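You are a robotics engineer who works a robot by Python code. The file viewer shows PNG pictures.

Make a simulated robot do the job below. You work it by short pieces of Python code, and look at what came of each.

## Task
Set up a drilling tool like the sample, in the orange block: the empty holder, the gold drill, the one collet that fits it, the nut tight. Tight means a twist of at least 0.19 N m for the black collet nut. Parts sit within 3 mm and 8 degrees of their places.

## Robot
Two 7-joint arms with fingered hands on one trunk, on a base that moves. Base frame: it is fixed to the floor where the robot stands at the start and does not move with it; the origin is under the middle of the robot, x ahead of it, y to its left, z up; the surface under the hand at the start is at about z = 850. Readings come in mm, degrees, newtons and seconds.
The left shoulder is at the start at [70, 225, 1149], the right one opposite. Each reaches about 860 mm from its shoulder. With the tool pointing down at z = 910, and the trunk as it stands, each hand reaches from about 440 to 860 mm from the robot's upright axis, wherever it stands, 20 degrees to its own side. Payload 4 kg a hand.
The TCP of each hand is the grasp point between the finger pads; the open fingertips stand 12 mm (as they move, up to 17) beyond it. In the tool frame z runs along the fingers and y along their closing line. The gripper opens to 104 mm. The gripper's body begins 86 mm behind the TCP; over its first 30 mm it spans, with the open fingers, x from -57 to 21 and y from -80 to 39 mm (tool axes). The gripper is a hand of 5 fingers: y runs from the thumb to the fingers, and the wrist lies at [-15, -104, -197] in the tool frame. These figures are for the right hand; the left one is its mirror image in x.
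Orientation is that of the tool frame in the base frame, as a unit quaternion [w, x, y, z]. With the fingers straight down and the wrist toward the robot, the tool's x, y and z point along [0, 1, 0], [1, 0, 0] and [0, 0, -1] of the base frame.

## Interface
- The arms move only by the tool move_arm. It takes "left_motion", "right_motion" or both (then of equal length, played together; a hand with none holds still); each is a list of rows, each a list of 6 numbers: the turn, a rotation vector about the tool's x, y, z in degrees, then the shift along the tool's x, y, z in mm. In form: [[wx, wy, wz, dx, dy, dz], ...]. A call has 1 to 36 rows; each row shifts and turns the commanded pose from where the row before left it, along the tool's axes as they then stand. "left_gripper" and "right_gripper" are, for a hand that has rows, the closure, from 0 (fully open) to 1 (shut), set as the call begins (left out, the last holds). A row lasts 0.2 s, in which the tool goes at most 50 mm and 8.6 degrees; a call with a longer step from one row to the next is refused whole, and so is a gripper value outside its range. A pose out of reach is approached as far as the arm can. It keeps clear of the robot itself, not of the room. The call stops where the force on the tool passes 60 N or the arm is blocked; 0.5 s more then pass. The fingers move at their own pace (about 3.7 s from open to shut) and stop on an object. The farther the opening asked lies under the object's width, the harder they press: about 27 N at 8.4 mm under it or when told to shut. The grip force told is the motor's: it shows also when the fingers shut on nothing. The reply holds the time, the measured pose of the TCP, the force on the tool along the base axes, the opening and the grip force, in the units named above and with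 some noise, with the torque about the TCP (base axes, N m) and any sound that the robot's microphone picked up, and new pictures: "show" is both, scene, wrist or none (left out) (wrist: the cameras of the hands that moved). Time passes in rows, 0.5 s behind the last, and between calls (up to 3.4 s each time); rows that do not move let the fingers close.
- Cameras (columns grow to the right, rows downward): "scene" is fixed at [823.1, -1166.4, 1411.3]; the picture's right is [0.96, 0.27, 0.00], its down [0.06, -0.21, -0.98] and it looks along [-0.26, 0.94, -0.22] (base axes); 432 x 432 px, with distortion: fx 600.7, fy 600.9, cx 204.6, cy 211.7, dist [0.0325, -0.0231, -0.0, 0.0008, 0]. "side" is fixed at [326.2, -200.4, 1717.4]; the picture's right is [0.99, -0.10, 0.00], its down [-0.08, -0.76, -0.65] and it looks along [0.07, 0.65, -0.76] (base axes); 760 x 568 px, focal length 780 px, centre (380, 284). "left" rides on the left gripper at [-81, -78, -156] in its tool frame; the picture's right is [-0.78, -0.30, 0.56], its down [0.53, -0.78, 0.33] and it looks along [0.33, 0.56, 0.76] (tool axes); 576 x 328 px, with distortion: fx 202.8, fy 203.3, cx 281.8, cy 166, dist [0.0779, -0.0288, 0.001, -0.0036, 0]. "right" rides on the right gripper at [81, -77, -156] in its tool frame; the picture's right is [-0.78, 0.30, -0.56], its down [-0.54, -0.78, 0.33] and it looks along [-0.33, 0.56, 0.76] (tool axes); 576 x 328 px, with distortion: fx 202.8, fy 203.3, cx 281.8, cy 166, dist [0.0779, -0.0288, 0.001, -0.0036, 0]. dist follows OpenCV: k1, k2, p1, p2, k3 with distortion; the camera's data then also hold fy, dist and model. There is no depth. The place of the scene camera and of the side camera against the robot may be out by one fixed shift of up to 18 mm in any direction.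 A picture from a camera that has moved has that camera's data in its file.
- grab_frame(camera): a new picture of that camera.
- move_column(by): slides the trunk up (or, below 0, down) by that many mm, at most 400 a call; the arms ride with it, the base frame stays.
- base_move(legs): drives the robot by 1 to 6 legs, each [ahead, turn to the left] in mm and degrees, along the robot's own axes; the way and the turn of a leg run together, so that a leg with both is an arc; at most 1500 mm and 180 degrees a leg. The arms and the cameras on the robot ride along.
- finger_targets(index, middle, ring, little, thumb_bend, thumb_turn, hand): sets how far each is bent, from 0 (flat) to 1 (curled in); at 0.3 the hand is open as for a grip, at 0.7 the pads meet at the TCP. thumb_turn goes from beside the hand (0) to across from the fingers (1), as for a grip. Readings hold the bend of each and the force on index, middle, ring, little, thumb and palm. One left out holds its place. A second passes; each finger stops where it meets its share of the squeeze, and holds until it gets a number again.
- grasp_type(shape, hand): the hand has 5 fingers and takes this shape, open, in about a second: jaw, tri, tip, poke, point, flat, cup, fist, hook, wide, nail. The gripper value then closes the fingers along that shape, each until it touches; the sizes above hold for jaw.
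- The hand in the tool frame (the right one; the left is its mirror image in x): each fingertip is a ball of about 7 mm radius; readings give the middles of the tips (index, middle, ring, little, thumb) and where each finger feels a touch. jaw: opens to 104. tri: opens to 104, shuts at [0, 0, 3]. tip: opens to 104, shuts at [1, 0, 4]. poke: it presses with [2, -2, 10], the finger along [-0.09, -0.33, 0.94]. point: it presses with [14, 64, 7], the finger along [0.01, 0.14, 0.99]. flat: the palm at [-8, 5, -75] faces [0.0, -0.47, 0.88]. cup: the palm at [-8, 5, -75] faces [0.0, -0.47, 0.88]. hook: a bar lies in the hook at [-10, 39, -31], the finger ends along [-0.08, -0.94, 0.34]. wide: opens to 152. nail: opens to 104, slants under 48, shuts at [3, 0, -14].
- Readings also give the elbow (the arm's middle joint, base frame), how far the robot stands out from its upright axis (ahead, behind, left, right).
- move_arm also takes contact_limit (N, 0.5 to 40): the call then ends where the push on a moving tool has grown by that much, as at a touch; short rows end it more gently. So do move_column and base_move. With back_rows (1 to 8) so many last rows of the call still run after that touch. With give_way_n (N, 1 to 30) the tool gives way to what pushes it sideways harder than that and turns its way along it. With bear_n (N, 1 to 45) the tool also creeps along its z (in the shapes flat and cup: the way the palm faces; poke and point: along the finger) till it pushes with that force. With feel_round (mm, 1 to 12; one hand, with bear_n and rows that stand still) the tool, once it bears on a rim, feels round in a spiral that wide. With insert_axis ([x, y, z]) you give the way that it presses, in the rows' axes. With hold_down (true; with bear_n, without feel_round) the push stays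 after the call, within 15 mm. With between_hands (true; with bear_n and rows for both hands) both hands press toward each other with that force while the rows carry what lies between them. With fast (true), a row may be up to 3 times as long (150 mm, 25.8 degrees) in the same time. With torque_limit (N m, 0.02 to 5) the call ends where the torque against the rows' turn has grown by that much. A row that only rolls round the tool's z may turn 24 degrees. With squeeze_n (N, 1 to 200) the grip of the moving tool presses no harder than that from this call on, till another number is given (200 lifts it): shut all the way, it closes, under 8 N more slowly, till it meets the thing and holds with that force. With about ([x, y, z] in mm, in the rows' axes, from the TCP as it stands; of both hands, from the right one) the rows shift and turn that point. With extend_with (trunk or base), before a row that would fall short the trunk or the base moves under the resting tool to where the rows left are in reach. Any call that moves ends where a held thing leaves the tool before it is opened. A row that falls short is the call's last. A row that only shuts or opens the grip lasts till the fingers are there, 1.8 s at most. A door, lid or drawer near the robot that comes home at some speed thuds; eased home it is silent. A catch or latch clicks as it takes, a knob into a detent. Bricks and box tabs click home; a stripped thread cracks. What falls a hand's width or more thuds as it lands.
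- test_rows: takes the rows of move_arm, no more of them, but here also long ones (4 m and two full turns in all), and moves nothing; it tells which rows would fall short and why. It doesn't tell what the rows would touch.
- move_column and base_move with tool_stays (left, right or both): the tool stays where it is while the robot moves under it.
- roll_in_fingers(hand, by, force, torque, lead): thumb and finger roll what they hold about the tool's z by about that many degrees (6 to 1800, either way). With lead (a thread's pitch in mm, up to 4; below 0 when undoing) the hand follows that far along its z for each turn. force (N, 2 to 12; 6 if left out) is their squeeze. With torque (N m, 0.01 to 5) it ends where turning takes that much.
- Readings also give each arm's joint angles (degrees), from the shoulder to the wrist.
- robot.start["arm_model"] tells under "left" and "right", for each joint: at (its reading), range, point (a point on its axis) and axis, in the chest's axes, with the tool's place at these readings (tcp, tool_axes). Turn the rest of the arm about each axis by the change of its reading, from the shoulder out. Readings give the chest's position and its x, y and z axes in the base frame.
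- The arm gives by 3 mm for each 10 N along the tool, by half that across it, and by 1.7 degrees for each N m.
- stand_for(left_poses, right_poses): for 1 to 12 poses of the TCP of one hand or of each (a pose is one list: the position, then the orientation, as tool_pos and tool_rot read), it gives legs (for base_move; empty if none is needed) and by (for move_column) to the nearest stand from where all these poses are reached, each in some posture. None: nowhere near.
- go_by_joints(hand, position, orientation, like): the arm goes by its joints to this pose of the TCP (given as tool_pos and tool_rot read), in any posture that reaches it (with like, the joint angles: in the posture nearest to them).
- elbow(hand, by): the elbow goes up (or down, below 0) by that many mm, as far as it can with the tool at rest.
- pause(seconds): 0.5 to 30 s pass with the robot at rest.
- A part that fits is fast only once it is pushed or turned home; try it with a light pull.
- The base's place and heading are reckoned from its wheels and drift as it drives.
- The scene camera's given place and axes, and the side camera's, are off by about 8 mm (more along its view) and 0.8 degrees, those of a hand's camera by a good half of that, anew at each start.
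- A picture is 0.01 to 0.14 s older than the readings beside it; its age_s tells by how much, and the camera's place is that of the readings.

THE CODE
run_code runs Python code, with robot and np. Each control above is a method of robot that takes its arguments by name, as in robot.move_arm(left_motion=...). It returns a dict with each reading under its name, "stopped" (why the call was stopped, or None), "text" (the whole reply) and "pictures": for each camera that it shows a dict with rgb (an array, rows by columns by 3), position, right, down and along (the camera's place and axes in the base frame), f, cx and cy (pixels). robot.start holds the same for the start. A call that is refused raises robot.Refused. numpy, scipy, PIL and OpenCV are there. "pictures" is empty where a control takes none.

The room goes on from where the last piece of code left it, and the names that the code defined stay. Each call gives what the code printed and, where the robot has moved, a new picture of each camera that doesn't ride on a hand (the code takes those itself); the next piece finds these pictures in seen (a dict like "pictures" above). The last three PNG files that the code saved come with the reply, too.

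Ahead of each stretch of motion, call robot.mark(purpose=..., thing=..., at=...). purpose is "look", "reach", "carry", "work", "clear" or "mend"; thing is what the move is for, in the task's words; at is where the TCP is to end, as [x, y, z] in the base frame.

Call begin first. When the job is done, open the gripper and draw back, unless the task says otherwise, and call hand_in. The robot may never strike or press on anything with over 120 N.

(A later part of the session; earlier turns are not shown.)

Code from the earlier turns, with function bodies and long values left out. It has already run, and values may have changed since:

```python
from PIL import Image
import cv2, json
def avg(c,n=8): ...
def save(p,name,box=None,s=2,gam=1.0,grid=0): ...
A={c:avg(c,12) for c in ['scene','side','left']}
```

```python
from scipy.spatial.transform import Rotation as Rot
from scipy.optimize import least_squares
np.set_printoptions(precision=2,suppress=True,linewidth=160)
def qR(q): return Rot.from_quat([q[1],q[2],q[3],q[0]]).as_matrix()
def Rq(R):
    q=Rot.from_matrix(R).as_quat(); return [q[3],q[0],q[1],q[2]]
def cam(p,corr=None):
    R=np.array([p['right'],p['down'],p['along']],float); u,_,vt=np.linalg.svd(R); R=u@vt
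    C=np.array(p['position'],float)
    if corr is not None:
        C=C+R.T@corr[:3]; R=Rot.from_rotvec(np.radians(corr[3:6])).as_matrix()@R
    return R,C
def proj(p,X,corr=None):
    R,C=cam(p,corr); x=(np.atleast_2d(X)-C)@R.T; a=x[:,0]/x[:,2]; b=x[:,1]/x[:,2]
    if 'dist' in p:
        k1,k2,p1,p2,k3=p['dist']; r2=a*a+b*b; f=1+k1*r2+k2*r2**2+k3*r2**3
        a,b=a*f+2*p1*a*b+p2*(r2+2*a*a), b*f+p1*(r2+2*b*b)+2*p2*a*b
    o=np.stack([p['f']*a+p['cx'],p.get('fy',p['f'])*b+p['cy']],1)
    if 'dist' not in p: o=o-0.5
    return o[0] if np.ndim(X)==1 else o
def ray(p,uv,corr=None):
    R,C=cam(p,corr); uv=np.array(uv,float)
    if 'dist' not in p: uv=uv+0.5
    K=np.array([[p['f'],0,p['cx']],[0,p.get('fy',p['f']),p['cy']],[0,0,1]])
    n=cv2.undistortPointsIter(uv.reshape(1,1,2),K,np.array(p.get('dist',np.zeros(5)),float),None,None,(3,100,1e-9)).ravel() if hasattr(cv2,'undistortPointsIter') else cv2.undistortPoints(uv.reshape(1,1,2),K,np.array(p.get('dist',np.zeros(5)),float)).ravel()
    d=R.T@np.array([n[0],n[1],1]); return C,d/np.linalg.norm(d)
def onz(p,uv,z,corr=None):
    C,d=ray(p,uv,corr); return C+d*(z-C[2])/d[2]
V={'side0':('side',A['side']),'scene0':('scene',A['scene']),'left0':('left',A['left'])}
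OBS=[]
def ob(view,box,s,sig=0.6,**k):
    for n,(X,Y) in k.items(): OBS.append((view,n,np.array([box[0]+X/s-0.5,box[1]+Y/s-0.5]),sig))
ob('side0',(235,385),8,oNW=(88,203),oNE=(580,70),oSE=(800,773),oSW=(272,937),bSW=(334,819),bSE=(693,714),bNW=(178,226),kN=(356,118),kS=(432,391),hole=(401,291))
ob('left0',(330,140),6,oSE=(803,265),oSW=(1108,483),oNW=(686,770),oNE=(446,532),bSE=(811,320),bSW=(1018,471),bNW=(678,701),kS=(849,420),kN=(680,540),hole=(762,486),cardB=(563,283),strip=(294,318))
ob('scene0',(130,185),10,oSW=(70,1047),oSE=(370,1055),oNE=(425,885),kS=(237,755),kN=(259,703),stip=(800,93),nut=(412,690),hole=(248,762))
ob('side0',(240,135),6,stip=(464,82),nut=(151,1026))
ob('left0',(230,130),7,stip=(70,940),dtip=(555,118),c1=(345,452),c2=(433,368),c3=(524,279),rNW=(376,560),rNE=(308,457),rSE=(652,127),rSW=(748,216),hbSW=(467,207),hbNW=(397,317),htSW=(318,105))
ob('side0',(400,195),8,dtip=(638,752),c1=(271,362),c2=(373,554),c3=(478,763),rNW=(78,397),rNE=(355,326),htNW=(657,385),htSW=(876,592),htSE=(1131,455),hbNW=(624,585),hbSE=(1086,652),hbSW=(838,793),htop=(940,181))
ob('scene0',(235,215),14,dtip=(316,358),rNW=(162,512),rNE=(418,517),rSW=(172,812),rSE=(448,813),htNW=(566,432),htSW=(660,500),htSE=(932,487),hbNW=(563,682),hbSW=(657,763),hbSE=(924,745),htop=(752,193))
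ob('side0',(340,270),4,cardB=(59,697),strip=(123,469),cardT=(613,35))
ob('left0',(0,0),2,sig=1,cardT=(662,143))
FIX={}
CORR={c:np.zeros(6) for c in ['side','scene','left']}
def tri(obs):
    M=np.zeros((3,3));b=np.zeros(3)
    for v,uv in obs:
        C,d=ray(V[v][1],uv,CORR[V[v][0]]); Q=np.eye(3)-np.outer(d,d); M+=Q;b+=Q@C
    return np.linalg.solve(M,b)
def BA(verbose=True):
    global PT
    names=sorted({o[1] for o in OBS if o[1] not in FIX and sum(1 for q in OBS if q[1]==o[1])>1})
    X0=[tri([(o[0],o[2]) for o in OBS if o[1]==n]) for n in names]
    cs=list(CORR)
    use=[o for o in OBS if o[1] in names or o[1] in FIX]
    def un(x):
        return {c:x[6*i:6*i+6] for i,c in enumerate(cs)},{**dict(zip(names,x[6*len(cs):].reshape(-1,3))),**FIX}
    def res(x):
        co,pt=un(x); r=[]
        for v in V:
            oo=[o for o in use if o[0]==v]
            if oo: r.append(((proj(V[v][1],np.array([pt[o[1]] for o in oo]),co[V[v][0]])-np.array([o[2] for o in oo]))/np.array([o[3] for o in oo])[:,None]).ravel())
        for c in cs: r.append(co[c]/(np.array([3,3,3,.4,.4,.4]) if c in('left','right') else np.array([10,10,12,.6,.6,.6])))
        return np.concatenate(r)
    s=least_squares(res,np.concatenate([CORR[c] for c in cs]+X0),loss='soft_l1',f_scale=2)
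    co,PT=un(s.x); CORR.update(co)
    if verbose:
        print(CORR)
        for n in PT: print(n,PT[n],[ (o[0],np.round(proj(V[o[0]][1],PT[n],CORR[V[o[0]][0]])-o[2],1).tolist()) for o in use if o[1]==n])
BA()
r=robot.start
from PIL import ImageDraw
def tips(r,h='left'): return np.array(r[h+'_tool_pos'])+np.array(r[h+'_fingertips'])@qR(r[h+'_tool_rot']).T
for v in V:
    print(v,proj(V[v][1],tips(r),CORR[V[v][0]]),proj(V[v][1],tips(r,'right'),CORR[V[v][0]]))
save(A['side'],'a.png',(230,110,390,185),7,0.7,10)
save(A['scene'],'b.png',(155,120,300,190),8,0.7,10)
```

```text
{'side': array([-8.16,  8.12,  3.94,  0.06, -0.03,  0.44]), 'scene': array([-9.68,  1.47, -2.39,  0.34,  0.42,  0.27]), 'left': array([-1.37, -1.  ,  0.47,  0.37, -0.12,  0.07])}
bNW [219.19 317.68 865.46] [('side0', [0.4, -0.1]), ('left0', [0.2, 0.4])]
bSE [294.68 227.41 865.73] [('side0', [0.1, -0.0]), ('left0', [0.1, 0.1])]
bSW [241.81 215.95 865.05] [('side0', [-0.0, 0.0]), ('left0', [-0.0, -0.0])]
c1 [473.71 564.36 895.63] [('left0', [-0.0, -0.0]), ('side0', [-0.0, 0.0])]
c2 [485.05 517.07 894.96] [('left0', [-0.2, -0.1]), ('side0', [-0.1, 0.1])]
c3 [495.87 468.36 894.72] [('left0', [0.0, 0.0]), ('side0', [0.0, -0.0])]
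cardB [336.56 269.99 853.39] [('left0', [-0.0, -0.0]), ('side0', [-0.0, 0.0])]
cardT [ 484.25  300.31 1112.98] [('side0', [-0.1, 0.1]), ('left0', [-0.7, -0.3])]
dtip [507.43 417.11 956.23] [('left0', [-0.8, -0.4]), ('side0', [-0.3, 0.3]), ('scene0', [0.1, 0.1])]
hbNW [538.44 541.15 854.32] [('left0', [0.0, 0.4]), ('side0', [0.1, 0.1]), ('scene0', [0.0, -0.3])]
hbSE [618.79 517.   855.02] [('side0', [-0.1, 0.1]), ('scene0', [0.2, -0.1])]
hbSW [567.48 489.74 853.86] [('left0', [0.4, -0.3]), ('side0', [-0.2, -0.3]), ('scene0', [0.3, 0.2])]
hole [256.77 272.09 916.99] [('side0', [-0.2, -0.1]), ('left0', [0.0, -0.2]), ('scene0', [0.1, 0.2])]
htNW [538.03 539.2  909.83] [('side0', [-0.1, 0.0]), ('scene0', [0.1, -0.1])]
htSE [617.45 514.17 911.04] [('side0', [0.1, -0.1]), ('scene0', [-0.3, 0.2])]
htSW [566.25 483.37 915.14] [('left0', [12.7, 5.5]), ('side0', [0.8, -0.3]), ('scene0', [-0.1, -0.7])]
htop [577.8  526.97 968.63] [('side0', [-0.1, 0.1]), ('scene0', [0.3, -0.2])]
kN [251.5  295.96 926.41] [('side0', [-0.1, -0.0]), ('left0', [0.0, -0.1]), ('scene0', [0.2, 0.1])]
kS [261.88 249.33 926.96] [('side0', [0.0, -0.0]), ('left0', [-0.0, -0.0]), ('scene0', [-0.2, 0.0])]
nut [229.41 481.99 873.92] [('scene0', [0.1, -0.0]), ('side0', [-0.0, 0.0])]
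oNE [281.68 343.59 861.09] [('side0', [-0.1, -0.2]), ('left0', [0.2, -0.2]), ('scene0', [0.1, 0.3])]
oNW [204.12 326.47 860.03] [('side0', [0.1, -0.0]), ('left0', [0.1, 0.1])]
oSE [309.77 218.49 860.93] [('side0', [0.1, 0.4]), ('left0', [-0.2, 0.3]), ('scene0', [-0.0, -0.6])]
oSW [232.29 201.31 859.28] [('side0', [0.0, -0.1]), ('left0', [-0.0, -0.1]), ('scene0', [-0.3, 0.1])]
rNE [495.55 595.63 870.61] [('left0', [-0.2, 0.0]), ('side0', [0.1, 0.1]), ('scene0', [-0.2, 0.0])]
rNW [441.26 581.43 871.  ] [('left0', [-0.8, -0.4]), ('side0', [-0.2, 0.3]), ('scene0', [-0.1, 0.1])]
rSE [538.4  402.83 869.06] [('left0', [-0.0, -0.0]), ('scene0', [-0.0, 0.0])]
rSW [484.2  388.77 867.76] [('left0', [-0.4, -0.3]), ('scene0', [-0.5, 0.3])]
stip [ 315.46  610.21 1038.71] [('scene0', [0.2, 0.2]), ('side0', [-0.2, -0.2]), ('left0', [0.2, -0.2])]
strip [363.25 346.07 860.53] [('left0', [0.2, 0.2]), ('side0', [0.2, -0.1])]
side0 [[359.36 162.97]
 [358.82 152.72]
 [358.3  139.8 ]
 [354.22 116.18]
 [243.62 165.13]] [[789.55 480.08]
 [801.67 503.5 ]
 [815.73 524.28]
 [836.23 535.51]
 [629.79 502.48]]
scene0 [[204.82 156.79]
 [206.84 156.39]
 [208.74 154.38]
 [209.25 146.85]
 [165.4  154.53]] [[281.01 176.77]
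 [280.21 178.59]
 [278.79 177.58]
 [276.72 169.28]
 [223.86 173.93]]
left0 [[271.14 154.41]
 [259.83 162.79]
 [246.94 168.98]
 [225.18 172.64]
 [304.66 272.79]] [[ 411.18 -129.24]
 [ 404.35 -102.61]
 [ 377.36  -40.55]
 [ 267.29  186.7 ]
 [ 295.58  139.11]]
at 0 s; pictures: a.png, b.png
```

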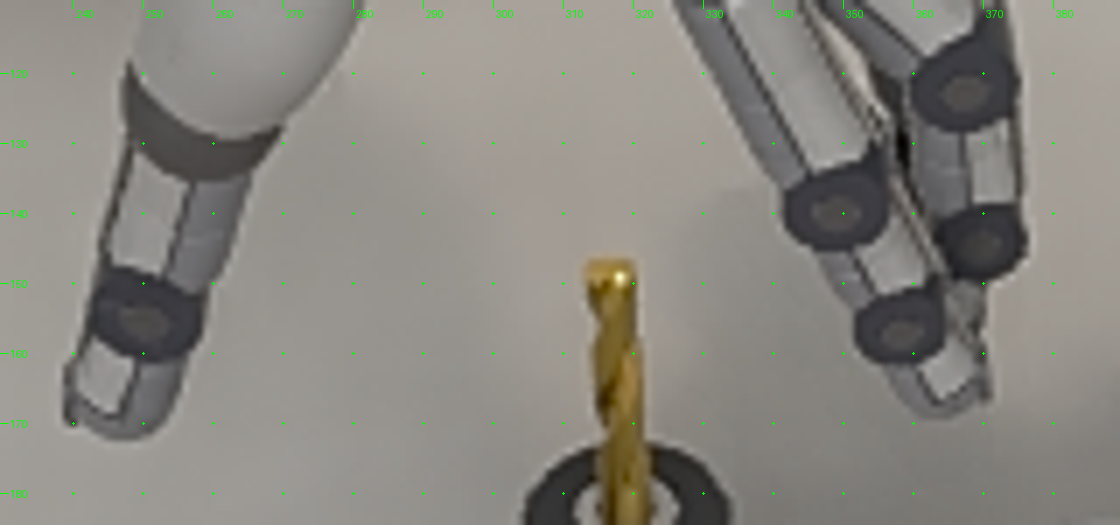

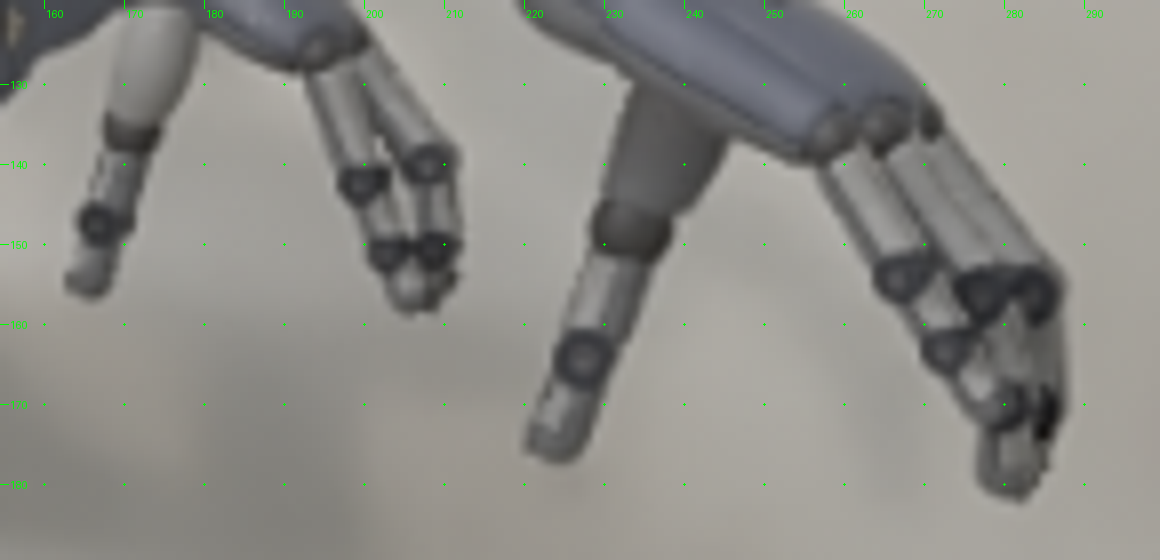

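```python
OBS[:]=[o for o in OBS if not(o[0]=='left0' and o[1]=='htSW')]
def rd(n=10):
    rs=[robot.grab_frame(camera='left') for i in range(n)]
    return rs
rs=rd(10); print(rs[0].keys()); print([r.get('left_tool_pos') for r in rs],[r['pictures']['left']['position'] for r in rs])
tl=tips(robot.start); tr=tips(robot.start,'right')
FIX.update(lt0=tl[4],li0=tl[0],rt0=tr[4],rm0=tr[1])
for v,n,uv in [('side0','lt0',(245.5,165.5)),('side0','li0',(363.5,162.5)),('scene0','lt0',(165.6,153.9)),('scene0','li0',(205.8,155.7)),('scene0','rt0',(224.2,173.7)),('scene0','rm0',(281,178.4))]:
    OBS.append((v,n,np.array(uv),1.0 if v=='side0' else 0.6))
BA()
def scale(v,X):
    R,C=cam(V[v][1],CORR[V[v][0]]); return (R@(X-C))[2]/V[v][1]['f']
for n in ['c1','c2','c3','dtip','htop','nut','hole','stip']: print(n,scale('side0',PT[n]),scale('scene0',PT[n]))
save(A['side'],'a.png',(420,230,490,310),14,1,5)
```

```text
dict_keys(['stopped', 'text', 'taken', 'pictures'])
[None, None, None, None, None, None, None, None, None, None] [array([ 221.1,  328. , 1342.6]), array([ 221.1,  328. , 1342.6]), array([ 221.1,  328. , 1342.6]), array([ 221.1,  328. , 1342.6]), array([ 221.1,  328. , 1342.6]), array([ 221.1,  328. , 1342.6]), array([ 221.1,  328. , 1342.6]), array([ 221.1,  328. , 1342.6]), array([ 221.1,  328. , 1342.6]), array([ 221.1,  328. , 1342.6])]
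{'side': array([-9.69,  7.07,  8.77,  0.09,  0.1 ,  0.45]), 'scene': array([-8.3 , -2.44,  3.18,  0.53,  0.53,  0.09]), 'left': array([-0.93,  1.85,  0.75,  0.6 , -0.05,  0.09])}
bNW [215.99 319.91 864.43] [('side0', [0.3, -0.1]), ('left0', [0.2, 0.3])]
bSE [291.53 230.   864.6 ] [('side0', [0.1, -0.0]), ('left0', [0.1, 0.1])]
bSW [238.79 218.42 864.12] [('side0', [-0.0, 0.0]), ('left0', [-0.0, -0.0])]
c1 [469.87 567.34 893.14] [('left0', [0.2, 0.1]), ('side0', [0.0, -0.1])]
c2 [481.22 519.93 892.68] [('left0', [-0.0, -0.0]), ('side0', [-0.0, 0.0])]
c3 [492.05 471.17 892.59] [('left0', [0.2, 0.1]), ('side0', [0.1, -0.1])]
cardB [333.22 272.63 852.03] [('left0', [-0.0, -0.0]), ('side0', [-0.0, 0.0])]
cardT [ 480.81  302.77 1111.37] [('side0', [-0.1, 0.1]), ('left0', [-0.5, -0.2])]
dtip [503.9  420.11 953.79] [('left0', [-0.7, -0.3]), ('side0', [-0.2, 0.3]), ('scene0', [0.0, -0.0])]
hbNW [534.65 544.75 851.07] [('left0', [0.2, 0.5]), ('side0', [0.2, 0.1]), ('scene0', [0.1, -0.4])]
hbSE [614.97 520.92 851.36] [('side0', [-0.1, 0.1]), ('scene0', [0.2, -0.1])]
hbSW [563.71 493.2  850.8 ] [('left0', [0.5, -0.1]), ('side0', [-0.1, -0.3]), ('scene0', [0.3, 0.1])]
hole [253.72 274.44 915.82] [('side0', [-0.2, -0.1]), ('left0', [-0.0, -0.2]), ('scene0', [0.0, 0.2])]
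htNW [534.3  543.01 906.31] [('side0', [-0.1, 0.0]), ('scene0', [0.1, -0.1])]
htSE [613.74 518.1  907.41] [('side0', [0.1, -0.1]), ('scene0', [-0.2, 0.1])]
htSW [562.33 489.16 908.98] [('side0', [0.0, -0.0]), ('scene0', [-0.1, 0.0])]
htop [574.19 530.86 965.07] [('side0', [-0.1, 0.1]), ('scene0', [0.2, -0.1])]
kN [248.43 298.26 925.18] [('side0', [-0.1, 0.0]), ('left0', [-0.0, -0.1]), ('scene0', [0.2, 0.0])]
kS [258.88 251.72 925.84] [('side0', [0.0, 0.0]), ('left0', [-0.1, -0.0]), ('scene0', [-0.2, -0.0])]
nut [225.85 484.88 871.5 ] [('scene0', [0.1, -0.0]), ('side0', [-0.0, 0.0])]
oNE [278.33 346.11 859.45] [('side0', [-0.1, -0.2]), ('left0', [0.2, -0.1]), ('scene0', [0.1, 0.2])]
oNW [200.91 328.65 859.02] [('side0', [0.0, -0.0]), ('left0', [0.0, 0.0])]
oSE [306.59 221.15 859.65] [('side0', [0.1, 0.4]), ('left0', [-0.2, 0.3]), ('scene0', [-0.0, -0.6])]
oSW [229.29 203.81 858.3 ] [('side0', [0.0, -0.0]), ('left0', [-0.0, -0.0]), ('scene0', [-0.3, 0.0])]
rNE [491.78 599.3  867.24] [('left0', [-0.0, 0.2]), ('side0', [0.2, 0.0]), ('scene0', [-0.2, -0.1])]
rNW [437.5  584.93 867.79] [('left0', [-0.7, -0.3]), ('side0', [-0.2, 0.3]), ('scene0', [-0.0, 0.0])]
rSE [535.03 405.97 866.43] [('left0', [0.0, 0.0]), ('scene0', [0.0, -0.0])]
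rSW [480.87 391.77 865.28] [('left0', [-0.4, -0.3]), ('scene0', [-0.5, 0.2])]
stip [ 312.05  613.85 1035.59] [('scene0', [0.2, 0.2]), ('side0', [-0.1, -0.3]), ('left0', [0.4, -0.1])]
strip [359.76 348.69 858.92] [('left0', [0.3, 0.2]), ('side0', [0.2, -0.1])]
lt0 [ 241.2   411.91 1185.4 ] [('side0', [0.6, -0.5]), ('scene0', [0.2, 0.0])]
li0 [ 358.3   405.61 1184.68] [('side0', [-1.0, 0.3]), ('scene0', [-0.4, 0.4])]
rt0 [ 513.     12.1  1207.28] [('scene0', [0.2, -0.0])]
rm0 [ 631.19    1.19 1205.43] [('scene0', [-0.0, -0.1])]
c1 1.4396138565092065 3.049533280755238
c2 1.4017265590779753 2.9707984762674813
c3 1.3623122133108831 2.890058968384532
dtip 1.2613586806722912 2.781934555224643
htop 1.3478251333992284 2.9180430528235632
nut 1.3724650301115724 3.040189491094446
hole 1.1572765605526236 2.6832808224187636
stip 1.32640770985761 3.139219489669413
at 0 s; pictures: a.png
```

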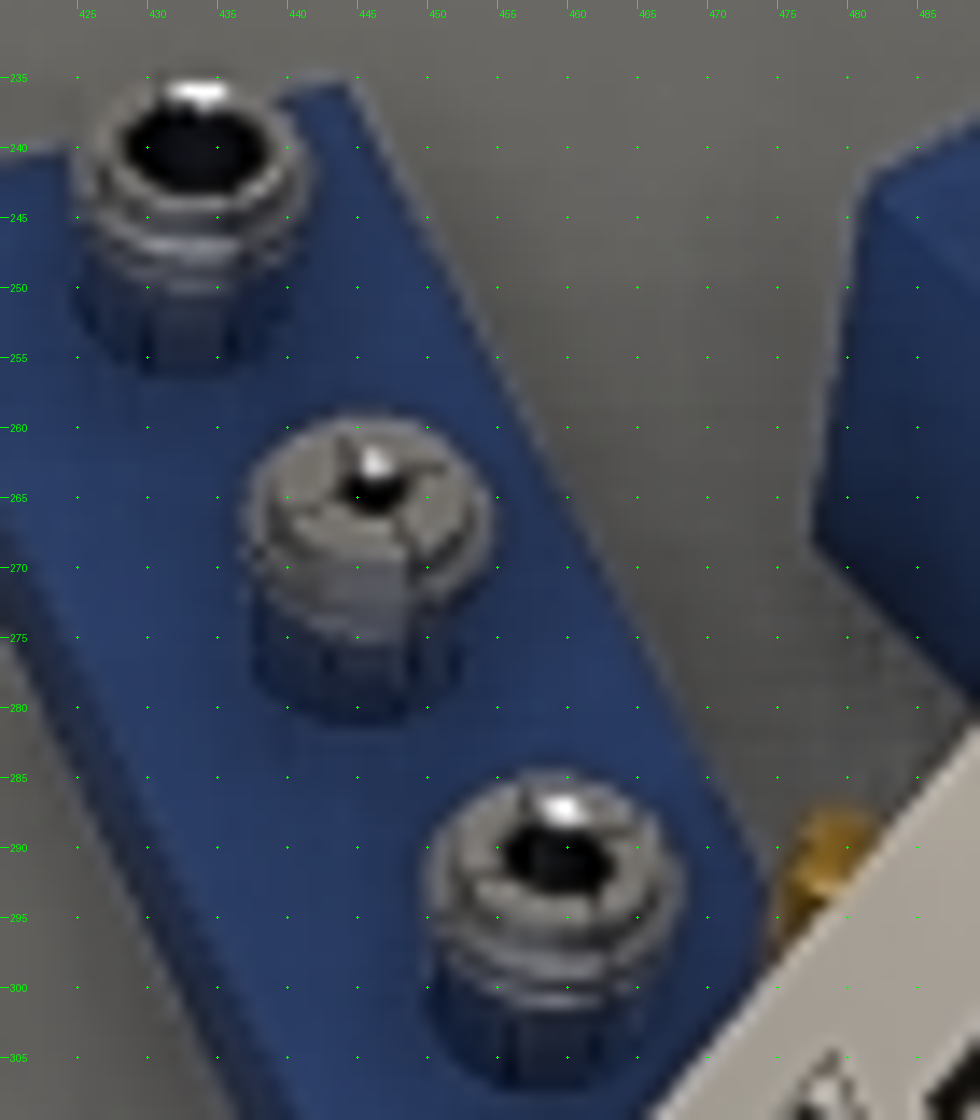

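```python
cs=CORR['side']
for n,uv in dict(tNW=(122,241),tNE=(496,160),tW=(168,566),wallE=(590,300)).items(): print(n,onz(A['side'],uv,851,cs))
def Rpsi(psi):
    return Rot.from_euler('z',psi,degrees=True).as_matrix()@np.array([[0,1,0],[1,0,0],[0,0,-1.]])
def overlay(p,corr,name,box,s,curves,gam=0.8,grid=10,dots=False):
    im=save(p,name,box,s,gam,grid); d=ImageDraw.Draw(im)
    cols=[(255,0,0),(255,255,0),(0,255,255),(255,0,255),(0,255,0)]
    for i,c in enumerate(curves):
        uv=(proj(p,np.atleast_2d(c),corr)-np.array(box[:2])+0.5)*s
        for u,v in uv: d.ellipse([u-1.2,v-1.2,u+1.2,v+1.2],fill=cols[i%5])
    im.save(name); return im
def circ(c,r,n=48):
    t=np.linspace(0,2*np.pi,n,endpoint=False); return np.array(c)+np.stack([r*np.cos(t),r*np.sin(t),0*t],1)
r=robot.start
axl=np.array(r['left_tool_pos'])+np.outer(np.arange(0,110,10),[0,0,1]); axr=np.array(r['right_tool_pos'])+np.outer(np.arange(0,110,10),[0,0,1])
overlay(A['side'],cs,'a.png',(140,0,400,190),4,[axl])
overlay(A['scene'],CORR['scene'],'b.png',(150,70,300,190),7,[axl,axr])
def pose(p,psi): return list(map(float,p))+list(map(float,Rq(Rpsi(psi))))
for nm,p in dict(holder=(574,531,950),collet=(492,471,885),drill=(504,420,935),nut=(226,485,862),orange=(254,274,960),orangeup=(254,274,1070)).items():
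    print(nm)
    for psi in [-90,-60,-30,0,30,60,90]:
        o=robot.stand_for(left_poses=[pose(p,psi)])
        print('   ',psi,{k:v for k,v in o.items() if k in('legs','by')} if o else o)
```

```text
tNW [  9.3  646.73 851.  ]
tNE [607.21 779.62 851.  ]
tW [118.36 141.96 851.  ]
wallE [682.56 469.93 851.  ]
holder
    -90 {'legs': [[0.0, 26.6], [167.7, 0.0], [0.0, -26.6]], 'by': 0.0}
    -60 {'legs': [[0.0, 45.0], [106.1, 0.0], [0.0, -45.0]], 'by': 0.0}
    -30 {'legs': [[75.0, 0.0]], 'by': 0.0}
    0 {'legs': [], 'by': 0.0}
    30 {'legs': [], 'by': 0.0}
    60 {'legs': [], 'by': 0.0}
    90 {'legs': [[0.0, -90.0], [-75.0, 0.0], [0.0, 90.0]], 'by': 0.0}
collet
    -90 {'legs': [[75.0, 0.0]], 'by': 0.0}
    -60 {'legs': [], 'by': 0.0}
    -30 {'legs': [], 'by': 0.0}
    0 {'legs': [], 'by': 0.0}
    30 {'legs': [], 'by': 0.0}
    60 {'legs': [], 'by': 0.0}
    90 {'legs': [], 'by': 0.0}
drill
    -90 {'legs': [[75.0, 0.0]], 'by': 0.0}
    -60 {'legs': [], 'by': 0.0}
    -30 {'legs': [], 'by': 0.0}
    0 {'legs': [], 'by': 0.0}
    30 {'legs': [], 'by': 0.0}
    60 {'legs': [], 'by': 0.0}
    90 {'legs': [], 'by': 0.0}
nut
    -90 {'legs': [], 'by': 0.0}
    -60 {'legs': [], 'by': 0.0}
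    -30 {'legs': [], 'by': 0.0}
    0 {'legs': [], 'by': 0.0}
    30 {'legs': [], 'by': 0.0}
    60 {'legs': [], 'by': 100.0}
    90 {'legs': [], 'by': 100.0}
orange
    -90 {'legs': [], 'by': 0.0}
    -60 {'legs': [[0.0, -90.0], [75.0, 0.0], [0.0, 90.0]], 'by': 0.0}
    -30 {'legs': [], 'by': 200.0}
    0 {'legs': [[-150.0, 0.0]], 'by': 0.0}
    30 {'legs': [[-150.0, 0.0]], 'by': 0.0}
    60 {'legs': [], 'by': -200.0}
    90 {'legs': [[-75.0, 0.0]], 'by': 0.0}
orangeup
    -90 {'legs': [], 'by': 0.0}
    -60 {'legs': [], 'by': 0.0}
    -30 {'legs': [], 'by': -100.0}
    0 {'legs': [], 'by': -100.0}
    30 {'legs': [], 'by': -200.0}
    60 {'legs': [], 'by': -100.0}
    90 {'legs': [], 'by': -100.0}
at 0 s; pictures: scene, side, a.png, b.png
```

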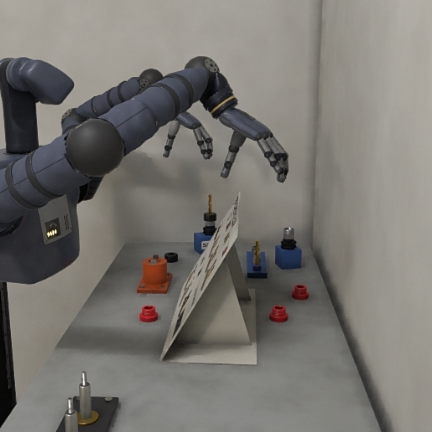

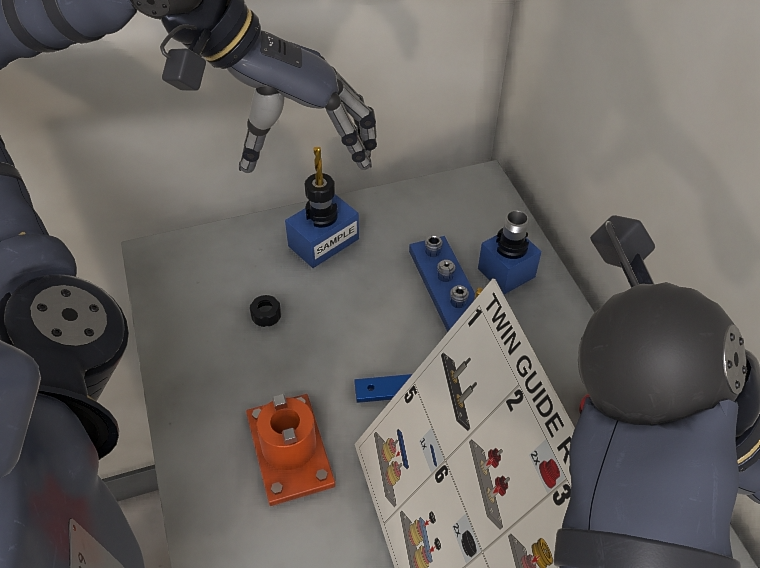

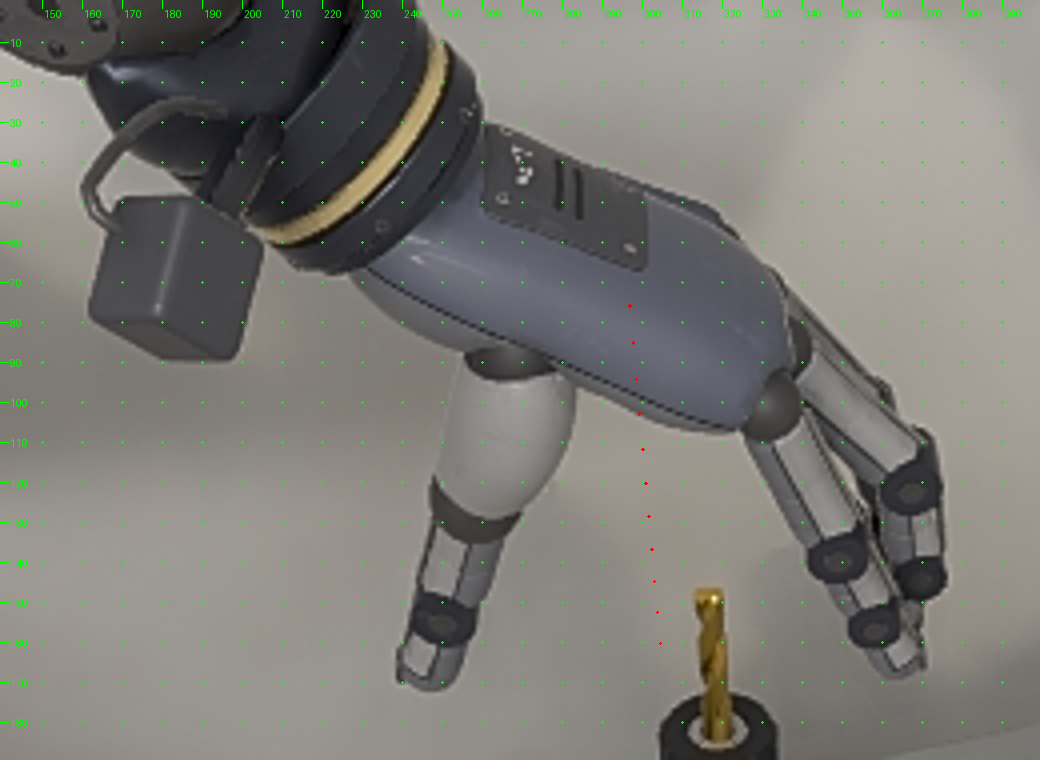

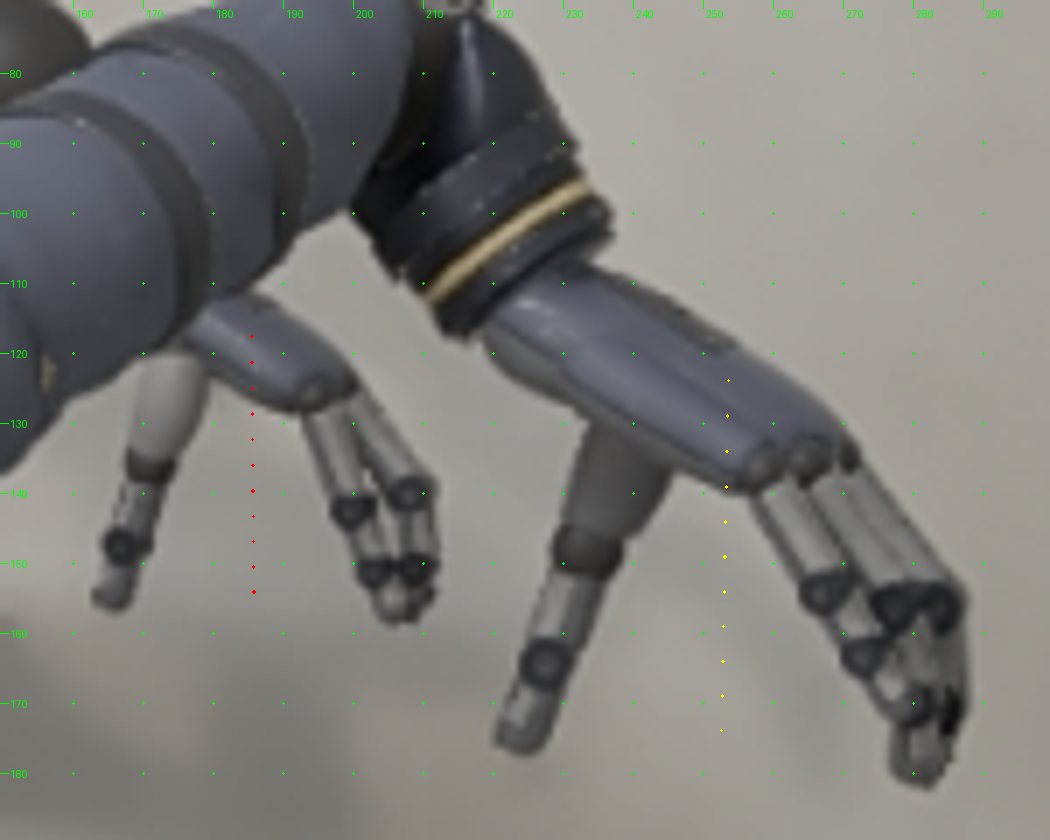

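```python
AM=robot.start['arm_model']['left']
aAt=np.array(AM['at']);aP=np.array(AM['point']);aX=np.array(AM['axis']);aX/=np.linalg.norm(aX,axis=1)[:,None];aRg=np.array(AM['range'])
def rod(a,t):
    K=np.array([[0,-a[2],a[1]],[a[2],0,-a[0]],[-a[1],a[0],0]]);return np.eye(3)+np.sin(t)*K+(1-np.cos(t))*K@K
def fk(q,chest=(0,0,1148)):
    R=np.eye(3);t=np.array(chest,float);pts=[]
    for i in range(7):
        pts.append(R@aP[i]+t)
        Ri=rod(aX[i],np.radians(q[i]-aAt[i])); t=t+R@(aP[i]-Ri@aP[i]); R=R@Ri
    return R@np.array(AM['tcp'])+t,R@np.array(AM['tool_axes']).T,np.array(pts)
def margin(q): return np.minimum(q-aRg[:,0],aRg[:,1]-q)
def ik(p,R,q0,h=0):
    def f(q):
        t,Rr,_=fk(q,(0,0,1148+h)); m=margin(q)
        return np.concatenate([t-p,(Rr-R).ravel()*200,0.6*np.exp(-m/15)])
    s=least_squares(f,np.clip(q0,aRg[:,0]+.1,aRg[:,1]-.1),bounds=(aRg[:,0],aRg[:,1]),max_nfev=60)
    return s.x,np.linalg.norm(s.fun[:12])
import time;t0=time.time()
for h in [0,150,220,280]:
    print('h',h)
    for nm,p,ps in [('holder',(574,531,955),[0,15,30,45,60]),('collet',(492,471,890),[-30,0,30]),('nut',(226,485,865),[-30,0,30]),('or',(254,274,960),[-75,-60,-45,-30,-15,0,30]),('orup',(254,274,1055),[-75,-60,-45,-30,-15,0,30])]:
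        out=[]
        for psi in ps:
            q,e=ik(np.array(p),Rpsi(psi),np.array([20,70,-30,110,100,-50,17.]),h); m=margin(q)
            out.append(f"{psi}:e{e:.0f} m{m.min():.0f}(j{m.argmin()+1})")
        print('  ',nm,out)
print(time.time()-t0)
```

```text
h 0
   holder ['0:e0 m45(j6)', '15:e0 m41(j6)', '30:e0 m39(j6)', '45:e0 m30(j6)', '60:e0 m23(j6)']
   collet ['-30:e0 m50(j4)', '0:e0 m38(j4)', '30:e0 m32(j4)']
   nut ['-30:e0 m17(j2)', '0:e0 m11(j4)', '30:e0 m1(j4)']
   or ['-75:e5 m0(j4)', '-60:e24 m0(j4)', '-45:e44 m0(j4)', '-30:e66 m0(j4)', '-15:e87 m0(j4)', '0:e105 m0(j4)', '30:e118 m0(j4)']
   orup ['-75:e0 m3(j4)', '-60:e4 m0(j4)', '-45:e24 m0(j4)', '-30:e43 m0(j4)', '-15:e60 m0(j4)', '0:e74 m0(j4)', '30:e82 m0(j4)']
h 150
   holder ['0:e0 m65(j6)', '15:e0 m61(j6)', '30:e0 m52(j6)', '45:e0 m45(j6)', '60:e0 m35(j6)']
   collet ['-30:e0 m61(j4)', '0:e0 m49(j4)', '30:e0 m43(j4)']
   nut ['-30:e0 m36(j4)', '0:e0 m26(j4)', '30:e0 m18(j4)']
   or ['-75:e0 m7(j4)', '-60:e0 m3(j4)', '-45:e6 m0(j4)', '-30:e24 m0(j4)', '-15:e42 m0(j4)', '0:e58 m0(j4)', '30:e70 m0(j4)']
   orup ['-75:e1 m0(j4)', '-60:e20 m0(j4)', '-45:e40 m0(j4)', '-30:e61 m0(j4)', '-15:e82 m0(j4)', '0:e102 m0(j4)', '30:e118 m0(j4)']
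h 220
   holder ['0:e0 m65(j4)', '15:e0 m70(j4)', '30:e0 m60(j6)', '45:e0 m50(j6)', '60:e0 m41(j6)']
   collet ['-30:e0 m69(j5)', '0:e0 m59(j4)', '30:e0 m53(j4)']
   nut ['-30:e0 m47(j4)', '0:e0 m37(j4)', '30:e0 m29(j7)']
   or ['-75:e0 m15(j4)', '-60:e0 m12(j4)', '-45:e0 m8(j4)', '-30:e0 m5(j4)', '-15:e0 m2(j4)', '0:e2 m0(j4)', '30:e8 m0(j4)']
   orup ['-75:e0 m4(j4)', '-60:e0 m0(j4)', '-45:e18 m0(j4)', '-30:e37 m0(j4)', '-15:e56 m0(j4)', '0:e74 m0(j4)', '30:e89 m0(j4)']
h 280
   holder ['0:e0 m55(j4)', '15:e0 m61(j4)', '30:e0 m64(j4)', '45:e0 m58(j6)', '60:e0 m49(j6)']
   collet ['-30:e0 m59(j4)', '0:e0 m70(j4)', '30:e0 m63(j4)']
   nut ['-30:e0 m58(j4)', '0:e0 m49(j4)', '30:e0 m34(j7)']
   or ['-75:e0 m24(j4)', '-60:e0 m21(j4)', '-45:e0 m18(j4)', '-30:e0 m15(j4)', '-15:e0 m12(j4)', '0:e0 m10(j4)', '30:e0 m9(j4)']
   orup ['-75:e0 m11(j4)', '-60:e0 m7(j4)', '-45:e0 m3(j4)', '-30:e3 m0(j4)', '-15:e18 m0(j4)', '0:e31 m0(j4)', '30:e40 m0(j4)']
4.780561208724976
at 0 s; pictures: none, as the robot has not moved
```

```python
for pp,po in [(15,-60),(30,-45),(45,-30)]:
    L=[pose((574,531,950),pp),pose((574,531,1030),pp),pose((492,471,885),0),pose((504,420,935),0),pose((226,485,862),-30),pose((254,274,955),po),pose((254,274,1065),po)]
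    o=robot.stand_for(left_poses=L); print(pp,po,o)
def flange(c,ang,R=23,w=8,ri=16.3):
    t=np.radians(np.arange(0,360,4)); P=np.stack([R*np.cos(t),R*np.sin(t)],1); P=P[np.abs(P[:,1])>w]
    E=[]
    for sx in(1,-1):
        for sy in(1,-1):
            for x in np.linspace(ri,np.sqrt(R*R-w*w),5): E.append([sx*x,sy*w])
        for y in np.linspace(-w,w,8): E.append([sx*ri,y])
    P=np.vstack([P,E]); a=np.radians(ang); P=P@np.array([[np.cos(a),np.sin(a)],[-np.sin(a),np.cos(a)]])
    return np.array(c)+np.c_[P,0*P[:,0]]
H=PT['htop']
overlay(A['side'],cs,'a.png',(485,205,540,270),18,[circ(H,16),circ(H,13),flange([H[0],H[1],924],0,22,6.5),flange([H[0],H[1],910],0,22,6.5)],0.45,5)
overlay(A['scene'],CORR['scene'],'b.png',(270,220,310,260),22,[circ(H,16),circ(H,13),flange([H[0],H[1],924],0,22,6.5),flange([H[0],H[1],910],0,22,6.5)],0.45,5)
```

```text
15 -60 {'stopped': None, 'text': 'legs: [[0.0, -45.0], [106.1, 0.0], [0.0, 45.0]]\nby: -100.0', 'legs': [[0.0, -45.0], [106.1, 0.0], [0.0, 45.0]], 'by': -100.0, 'pictures': {}}
30 -45 {'stopped': None, 'text': 'legs: [[0.0, -45.0], [106.1, 0.0], [0.0, 45.0]]\nby: -100.0', 'legs': [[0.0, -45.0], [106.1, 0.0], [0.0, 45.0]], 'by': -100.0, 'pictures': {}}
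45 -30 {'stopped': None, 'text': 'legs: [[0.0, -45.0], [212.1, 0.0], [0.0, 45.0]]\nby: 0.0', 'legs': [[0.0, -45.0], [212.1, 0.0], [0.0, 45.0]], 'by': 0.0, 'pictures': {}}
at 0 s; pictures: scene, side, a.png, b.png
```

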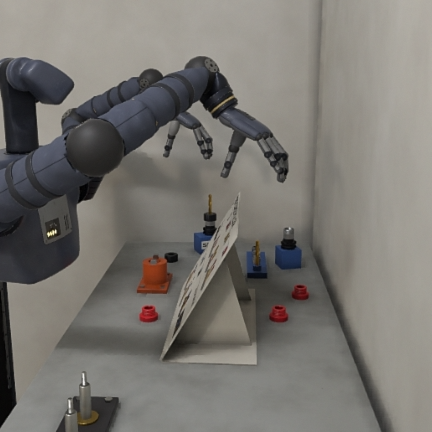

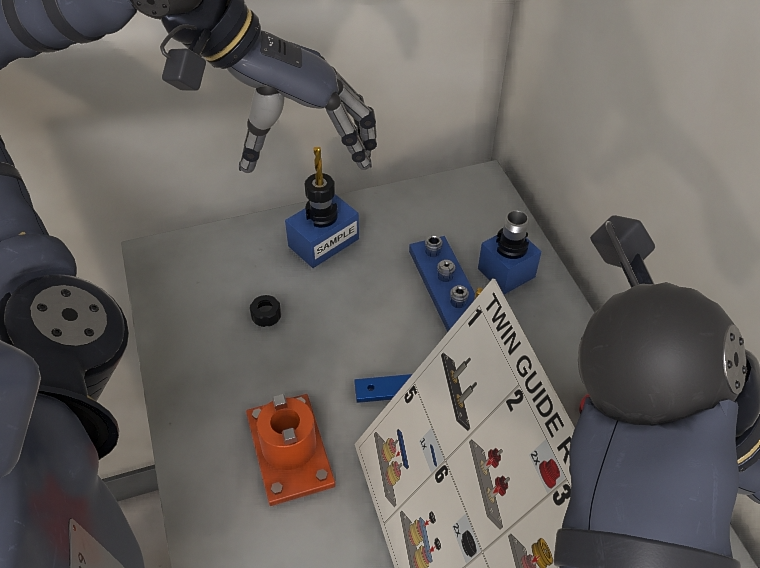

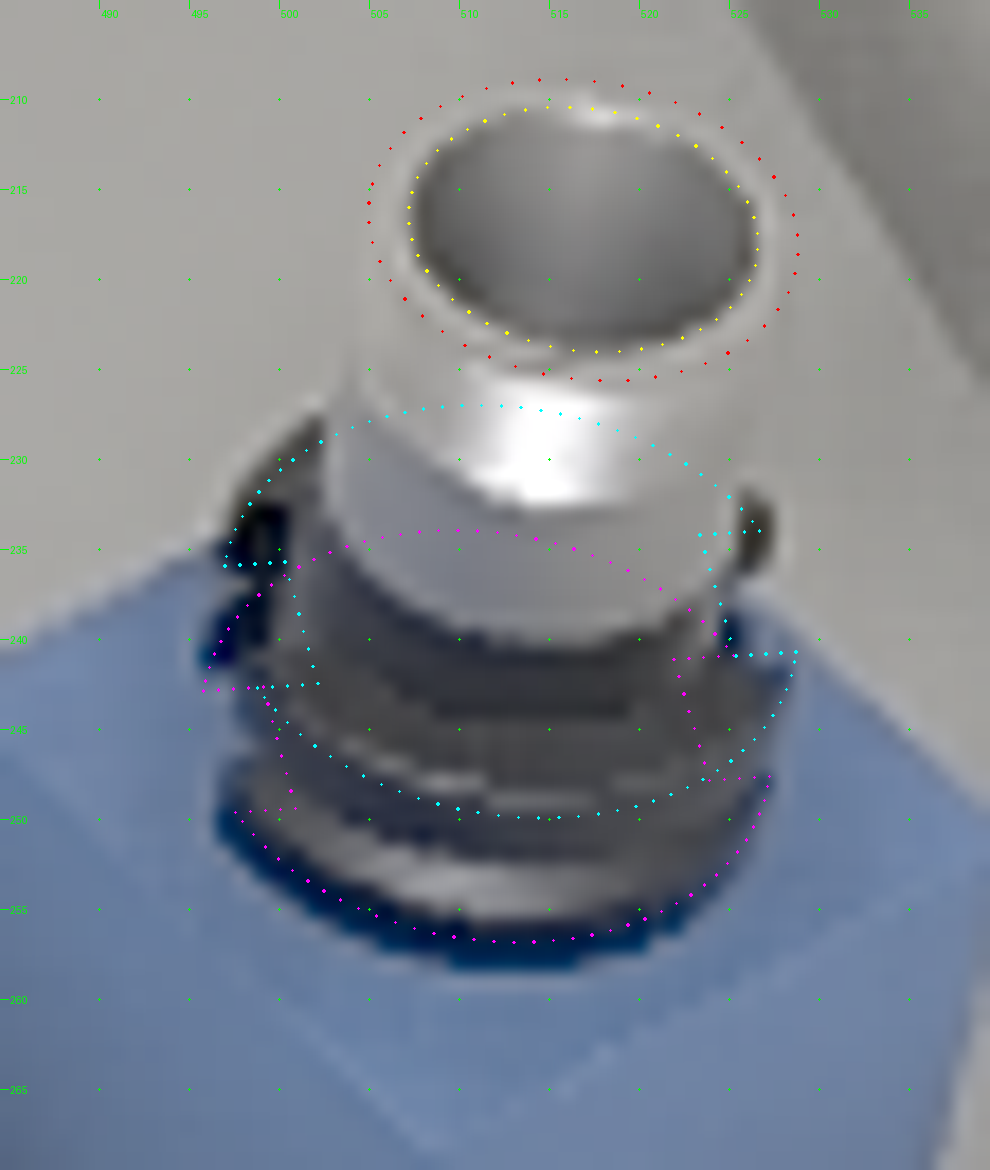

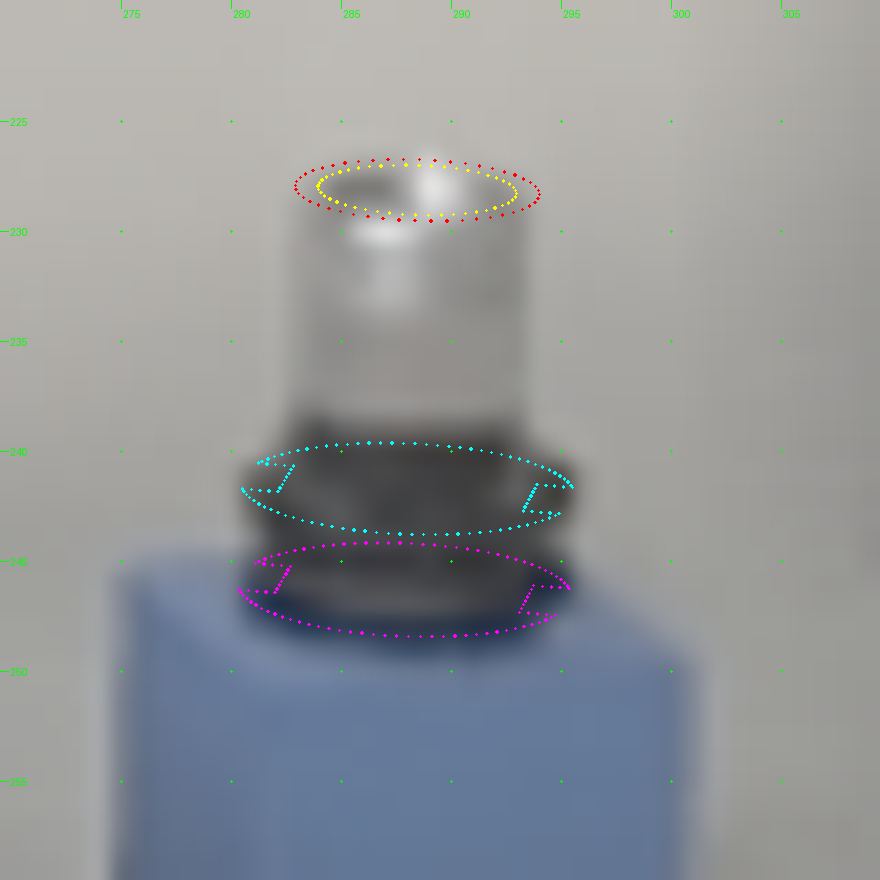

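```python
def show(r,keys=None):
    global LAST; LAST=r
    R=qR(r['left_tool_rot'])
    print('t',r['t'],'stop',r['stopped'],'pos',r['left_tool_pos'],'psi %.1f'%np.degrees(np.arctan2(R[1,1],R[0,1])),'z',np.round(R[:,2],3).tolist())
    print('  F',r['left_ft_force'],'T',r['left_torque'],'w',r['left_grip_width'],'gf',r['left_gripper_force'],'ff',r['left_finger forces'])
    print('  tips',r['left_fingertips'],'q',r['left_joint angles'],'el',r['left_elbow'],'chest',r['chest position'])
    ex={k:v for k,v in r.items() if k not in robot.start}
    if ex: print('  ',ex)
robot.mark(purpose='reach',thing='empty holder',at=[300,411,1187])
r=robot.move_column(by=280,tool_stays='left'); show(r); print(r['text'])
for pp,po in [(12,-60),(27,-45),(42,-30)]:
    L=[pose((574,531,950),pp),pose((574,531,1030),pp),pose((492,471,885),0),pose((504,420,935),0),pose((226,485,862),-30),pose((254,274,955),po),pose((254,274,1065),po)]
    o=robot.stand_for(left_poses=L); print(pp,po,o['text'])
```

```text
t 4.6 stop None pos [298.5, 411.9, 1186.1] psi 0.0 z [0.0, 0.0, -1.0]
  F [0.0, 0.7, -0.9] T [-0.01, 0.03, 0.0] w 103.8 gf 0.1 ff [0.0, 0.0, 0.0, 0.0, 0.1, 0.0]
  tips [[-5.9, 58.2, 2.6], [11.5, 59.0, 3.8], [28.0, 59.8, 0.3], [42.9, 57.0, -18.9], [0.4, -58.9, 1.9]] q [64.3, 123.7, -86.2, 143.1, 61.9, -35.0, 35.5] el [-79.3, 511.2, 1502.4] chest [0.1, -1.0, 1427.2]
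t: 4.6
left_tool_pos: [298.5, 411.9, 1186.1]
left_tool_rot: [0.0, 0.707, 0.707, 0.0]
left_ft_force: [0.0, 0.7, -0.9]
left_torque: [-0.01, 0.03, 0.0]
left_grip_width: 103.8
left_gripper_force: 0.1
left_shape: jaw
left_bend: [0.3, 0.3, 0.3, 0.3, 0.3, 0.97]
left_finger forces: [0.0, 0.0, 0.0, 0.0, 0.1, 0.0]
left_fingertips: [[-5.9, 58.2, 2.6], [11.5, 59.0, 3.8], [28.0, 59.8, 0.3], [42.9, 57.0, -18.9], [0.4, -58.9, 1.9]]
left_joint angles: [64.3, 123.7, -86.2, 143.1, 61.9, -35.0, 35.5]
left_elbow: [-79.3, 511.2, 1502.4]
right_tool_pos: [571.4, 12.3, 1489.7]
right_tool_rot: [0.0, 0.707, 0.707, -0.001]
right_ft_force: [0.9, 0.5, 0.2]
right_torque: [0.0, -0.02, 0.03]
right_grip_width: 103.6
right_gripper_force: 0.0
right_shape: jaw
right_bend: [0.3, 0.3, 0.3, 0.3, 0.3, 0.97]
right_finger forces: [0.0, 0.0, 0.0, 0.1, 0.0, 0.1]
right_fingertips: [[6.5, 58.2, 3.5], [-10.7, 59.4, 4.3], [-27.7, 59.2, -0.5], [-43.1, 57.1, -19.1], [0.2, -58.8, 2.6]]
right_joint angles: [115.7, 11.7, -78.8, 77.7, -102.8, 96.2, -115.8]
right_elbow: [362.7, -272.5, 1570.9]
trunk travel left (down, up): [-924.0, 16.0]
robot x, y, heading: [-0.8, 2.7, 0.2]
stands out: [647.0, 270.0, 574.0, 343.0]
chest position: [0.1, -1.0, 1427.2]
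chest axes: [[1.0, 0.0, -0.0001], [0.0, 1.0, -0.0002], [0.0001, 0.0002, 1.0]]
12 -60 legs: [[75.0, 0.0], [0.0, -15.0]]
by: 0.0
27 -45 legs: [[0.0, -15.0]]
by: 0.0
42 -30 legs: [[0.0, -26.6], [167.7, 0.0], [0.0, 26.6]]
by: 0.0
at 5 s; pictures: scene, side
```

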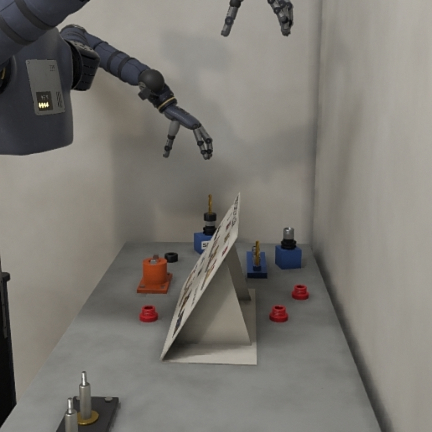

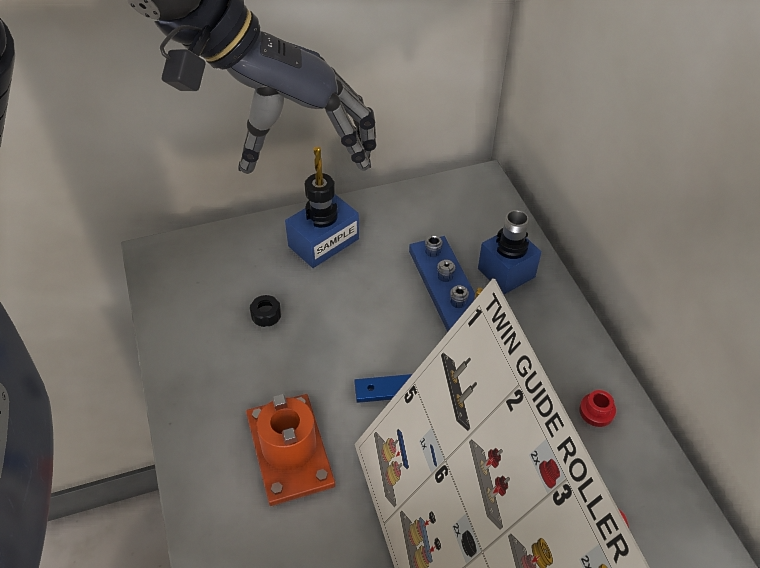

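```python
from scipy.spatial.transform import Slerp
CMD=[np.array([299.5,411.7,1186.6]),Rpsi(0)]
def asR(x): return Rpsi(x) if np.ndim(x)==0 else np.array(x)
def torows(poses,start=None):
    p,R=start or CMD; rows=[]
    for p2,R2 in poses:
        p2=np.array(p2,float);R2=asR(R2)
        rows.append([float(v) for v in np.r_[Rot.from_matrix(R.T@R2).as_rotvec(degrees=True),R.T@(p2-p)]]); p,R=p2,R2
    return rows
for pp,po in [(7,-65),(12,-60),(20,-52),(27,-45)]:
    W=[((574,531,1030),pp),((574,531,950),pp),((574,531,1030),pp),((380,420,1040),(pp+po)/2),((254,274,1040),po),((254,274,955),po),((254,274,1070),po),((254,274,970),po),((254,274,970),-90),((254,274,970),0)]
    o=robot.test_rows(left_motion=torows(W)); print(pp,po,o['text'])
```

```text
7 -65 every row is in reach
left fingertips at the last pose, as now bent (base frame): [[313.0, 267.0, 967.0], [314.0, 284.0, 966.0], [315.0, 301.0, 970.0], [312.0, 316.0, 989.0], [196.0, 273.0, 968.0]]
12 -60 every row is in reach
left fingertips at the last pose, as now bent (base frame): [[313.0, 267.0, 967.0], [314.0, 284.0, 966.0], [315.0, 301.0, 970.0], [312.0, 316.0, 989.0], [196.0, 273.0, 968.0]]
20 -52 every row is in reach
left fingertips at the last pose, as now bent (base frame): [[313.0, 267.0, 967.0], [314.0, 284.0, 966.0], [315.0, 301.0, 970.0], [312.0, 316.0, 989.0], [196.0, 273.0, 968.0]]
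27 -45 every row is in reach
left fingertips at the last pose, as now bent (base frame): [[313.0, 267.0, 967.0], [314.0, 284.0, 966.0], [315.0, 301.0, 970.0], [312.0, 316.0, 989.0], [196.0, 273.0, 968.0]]
at 5 s; pictures: scene, side
```

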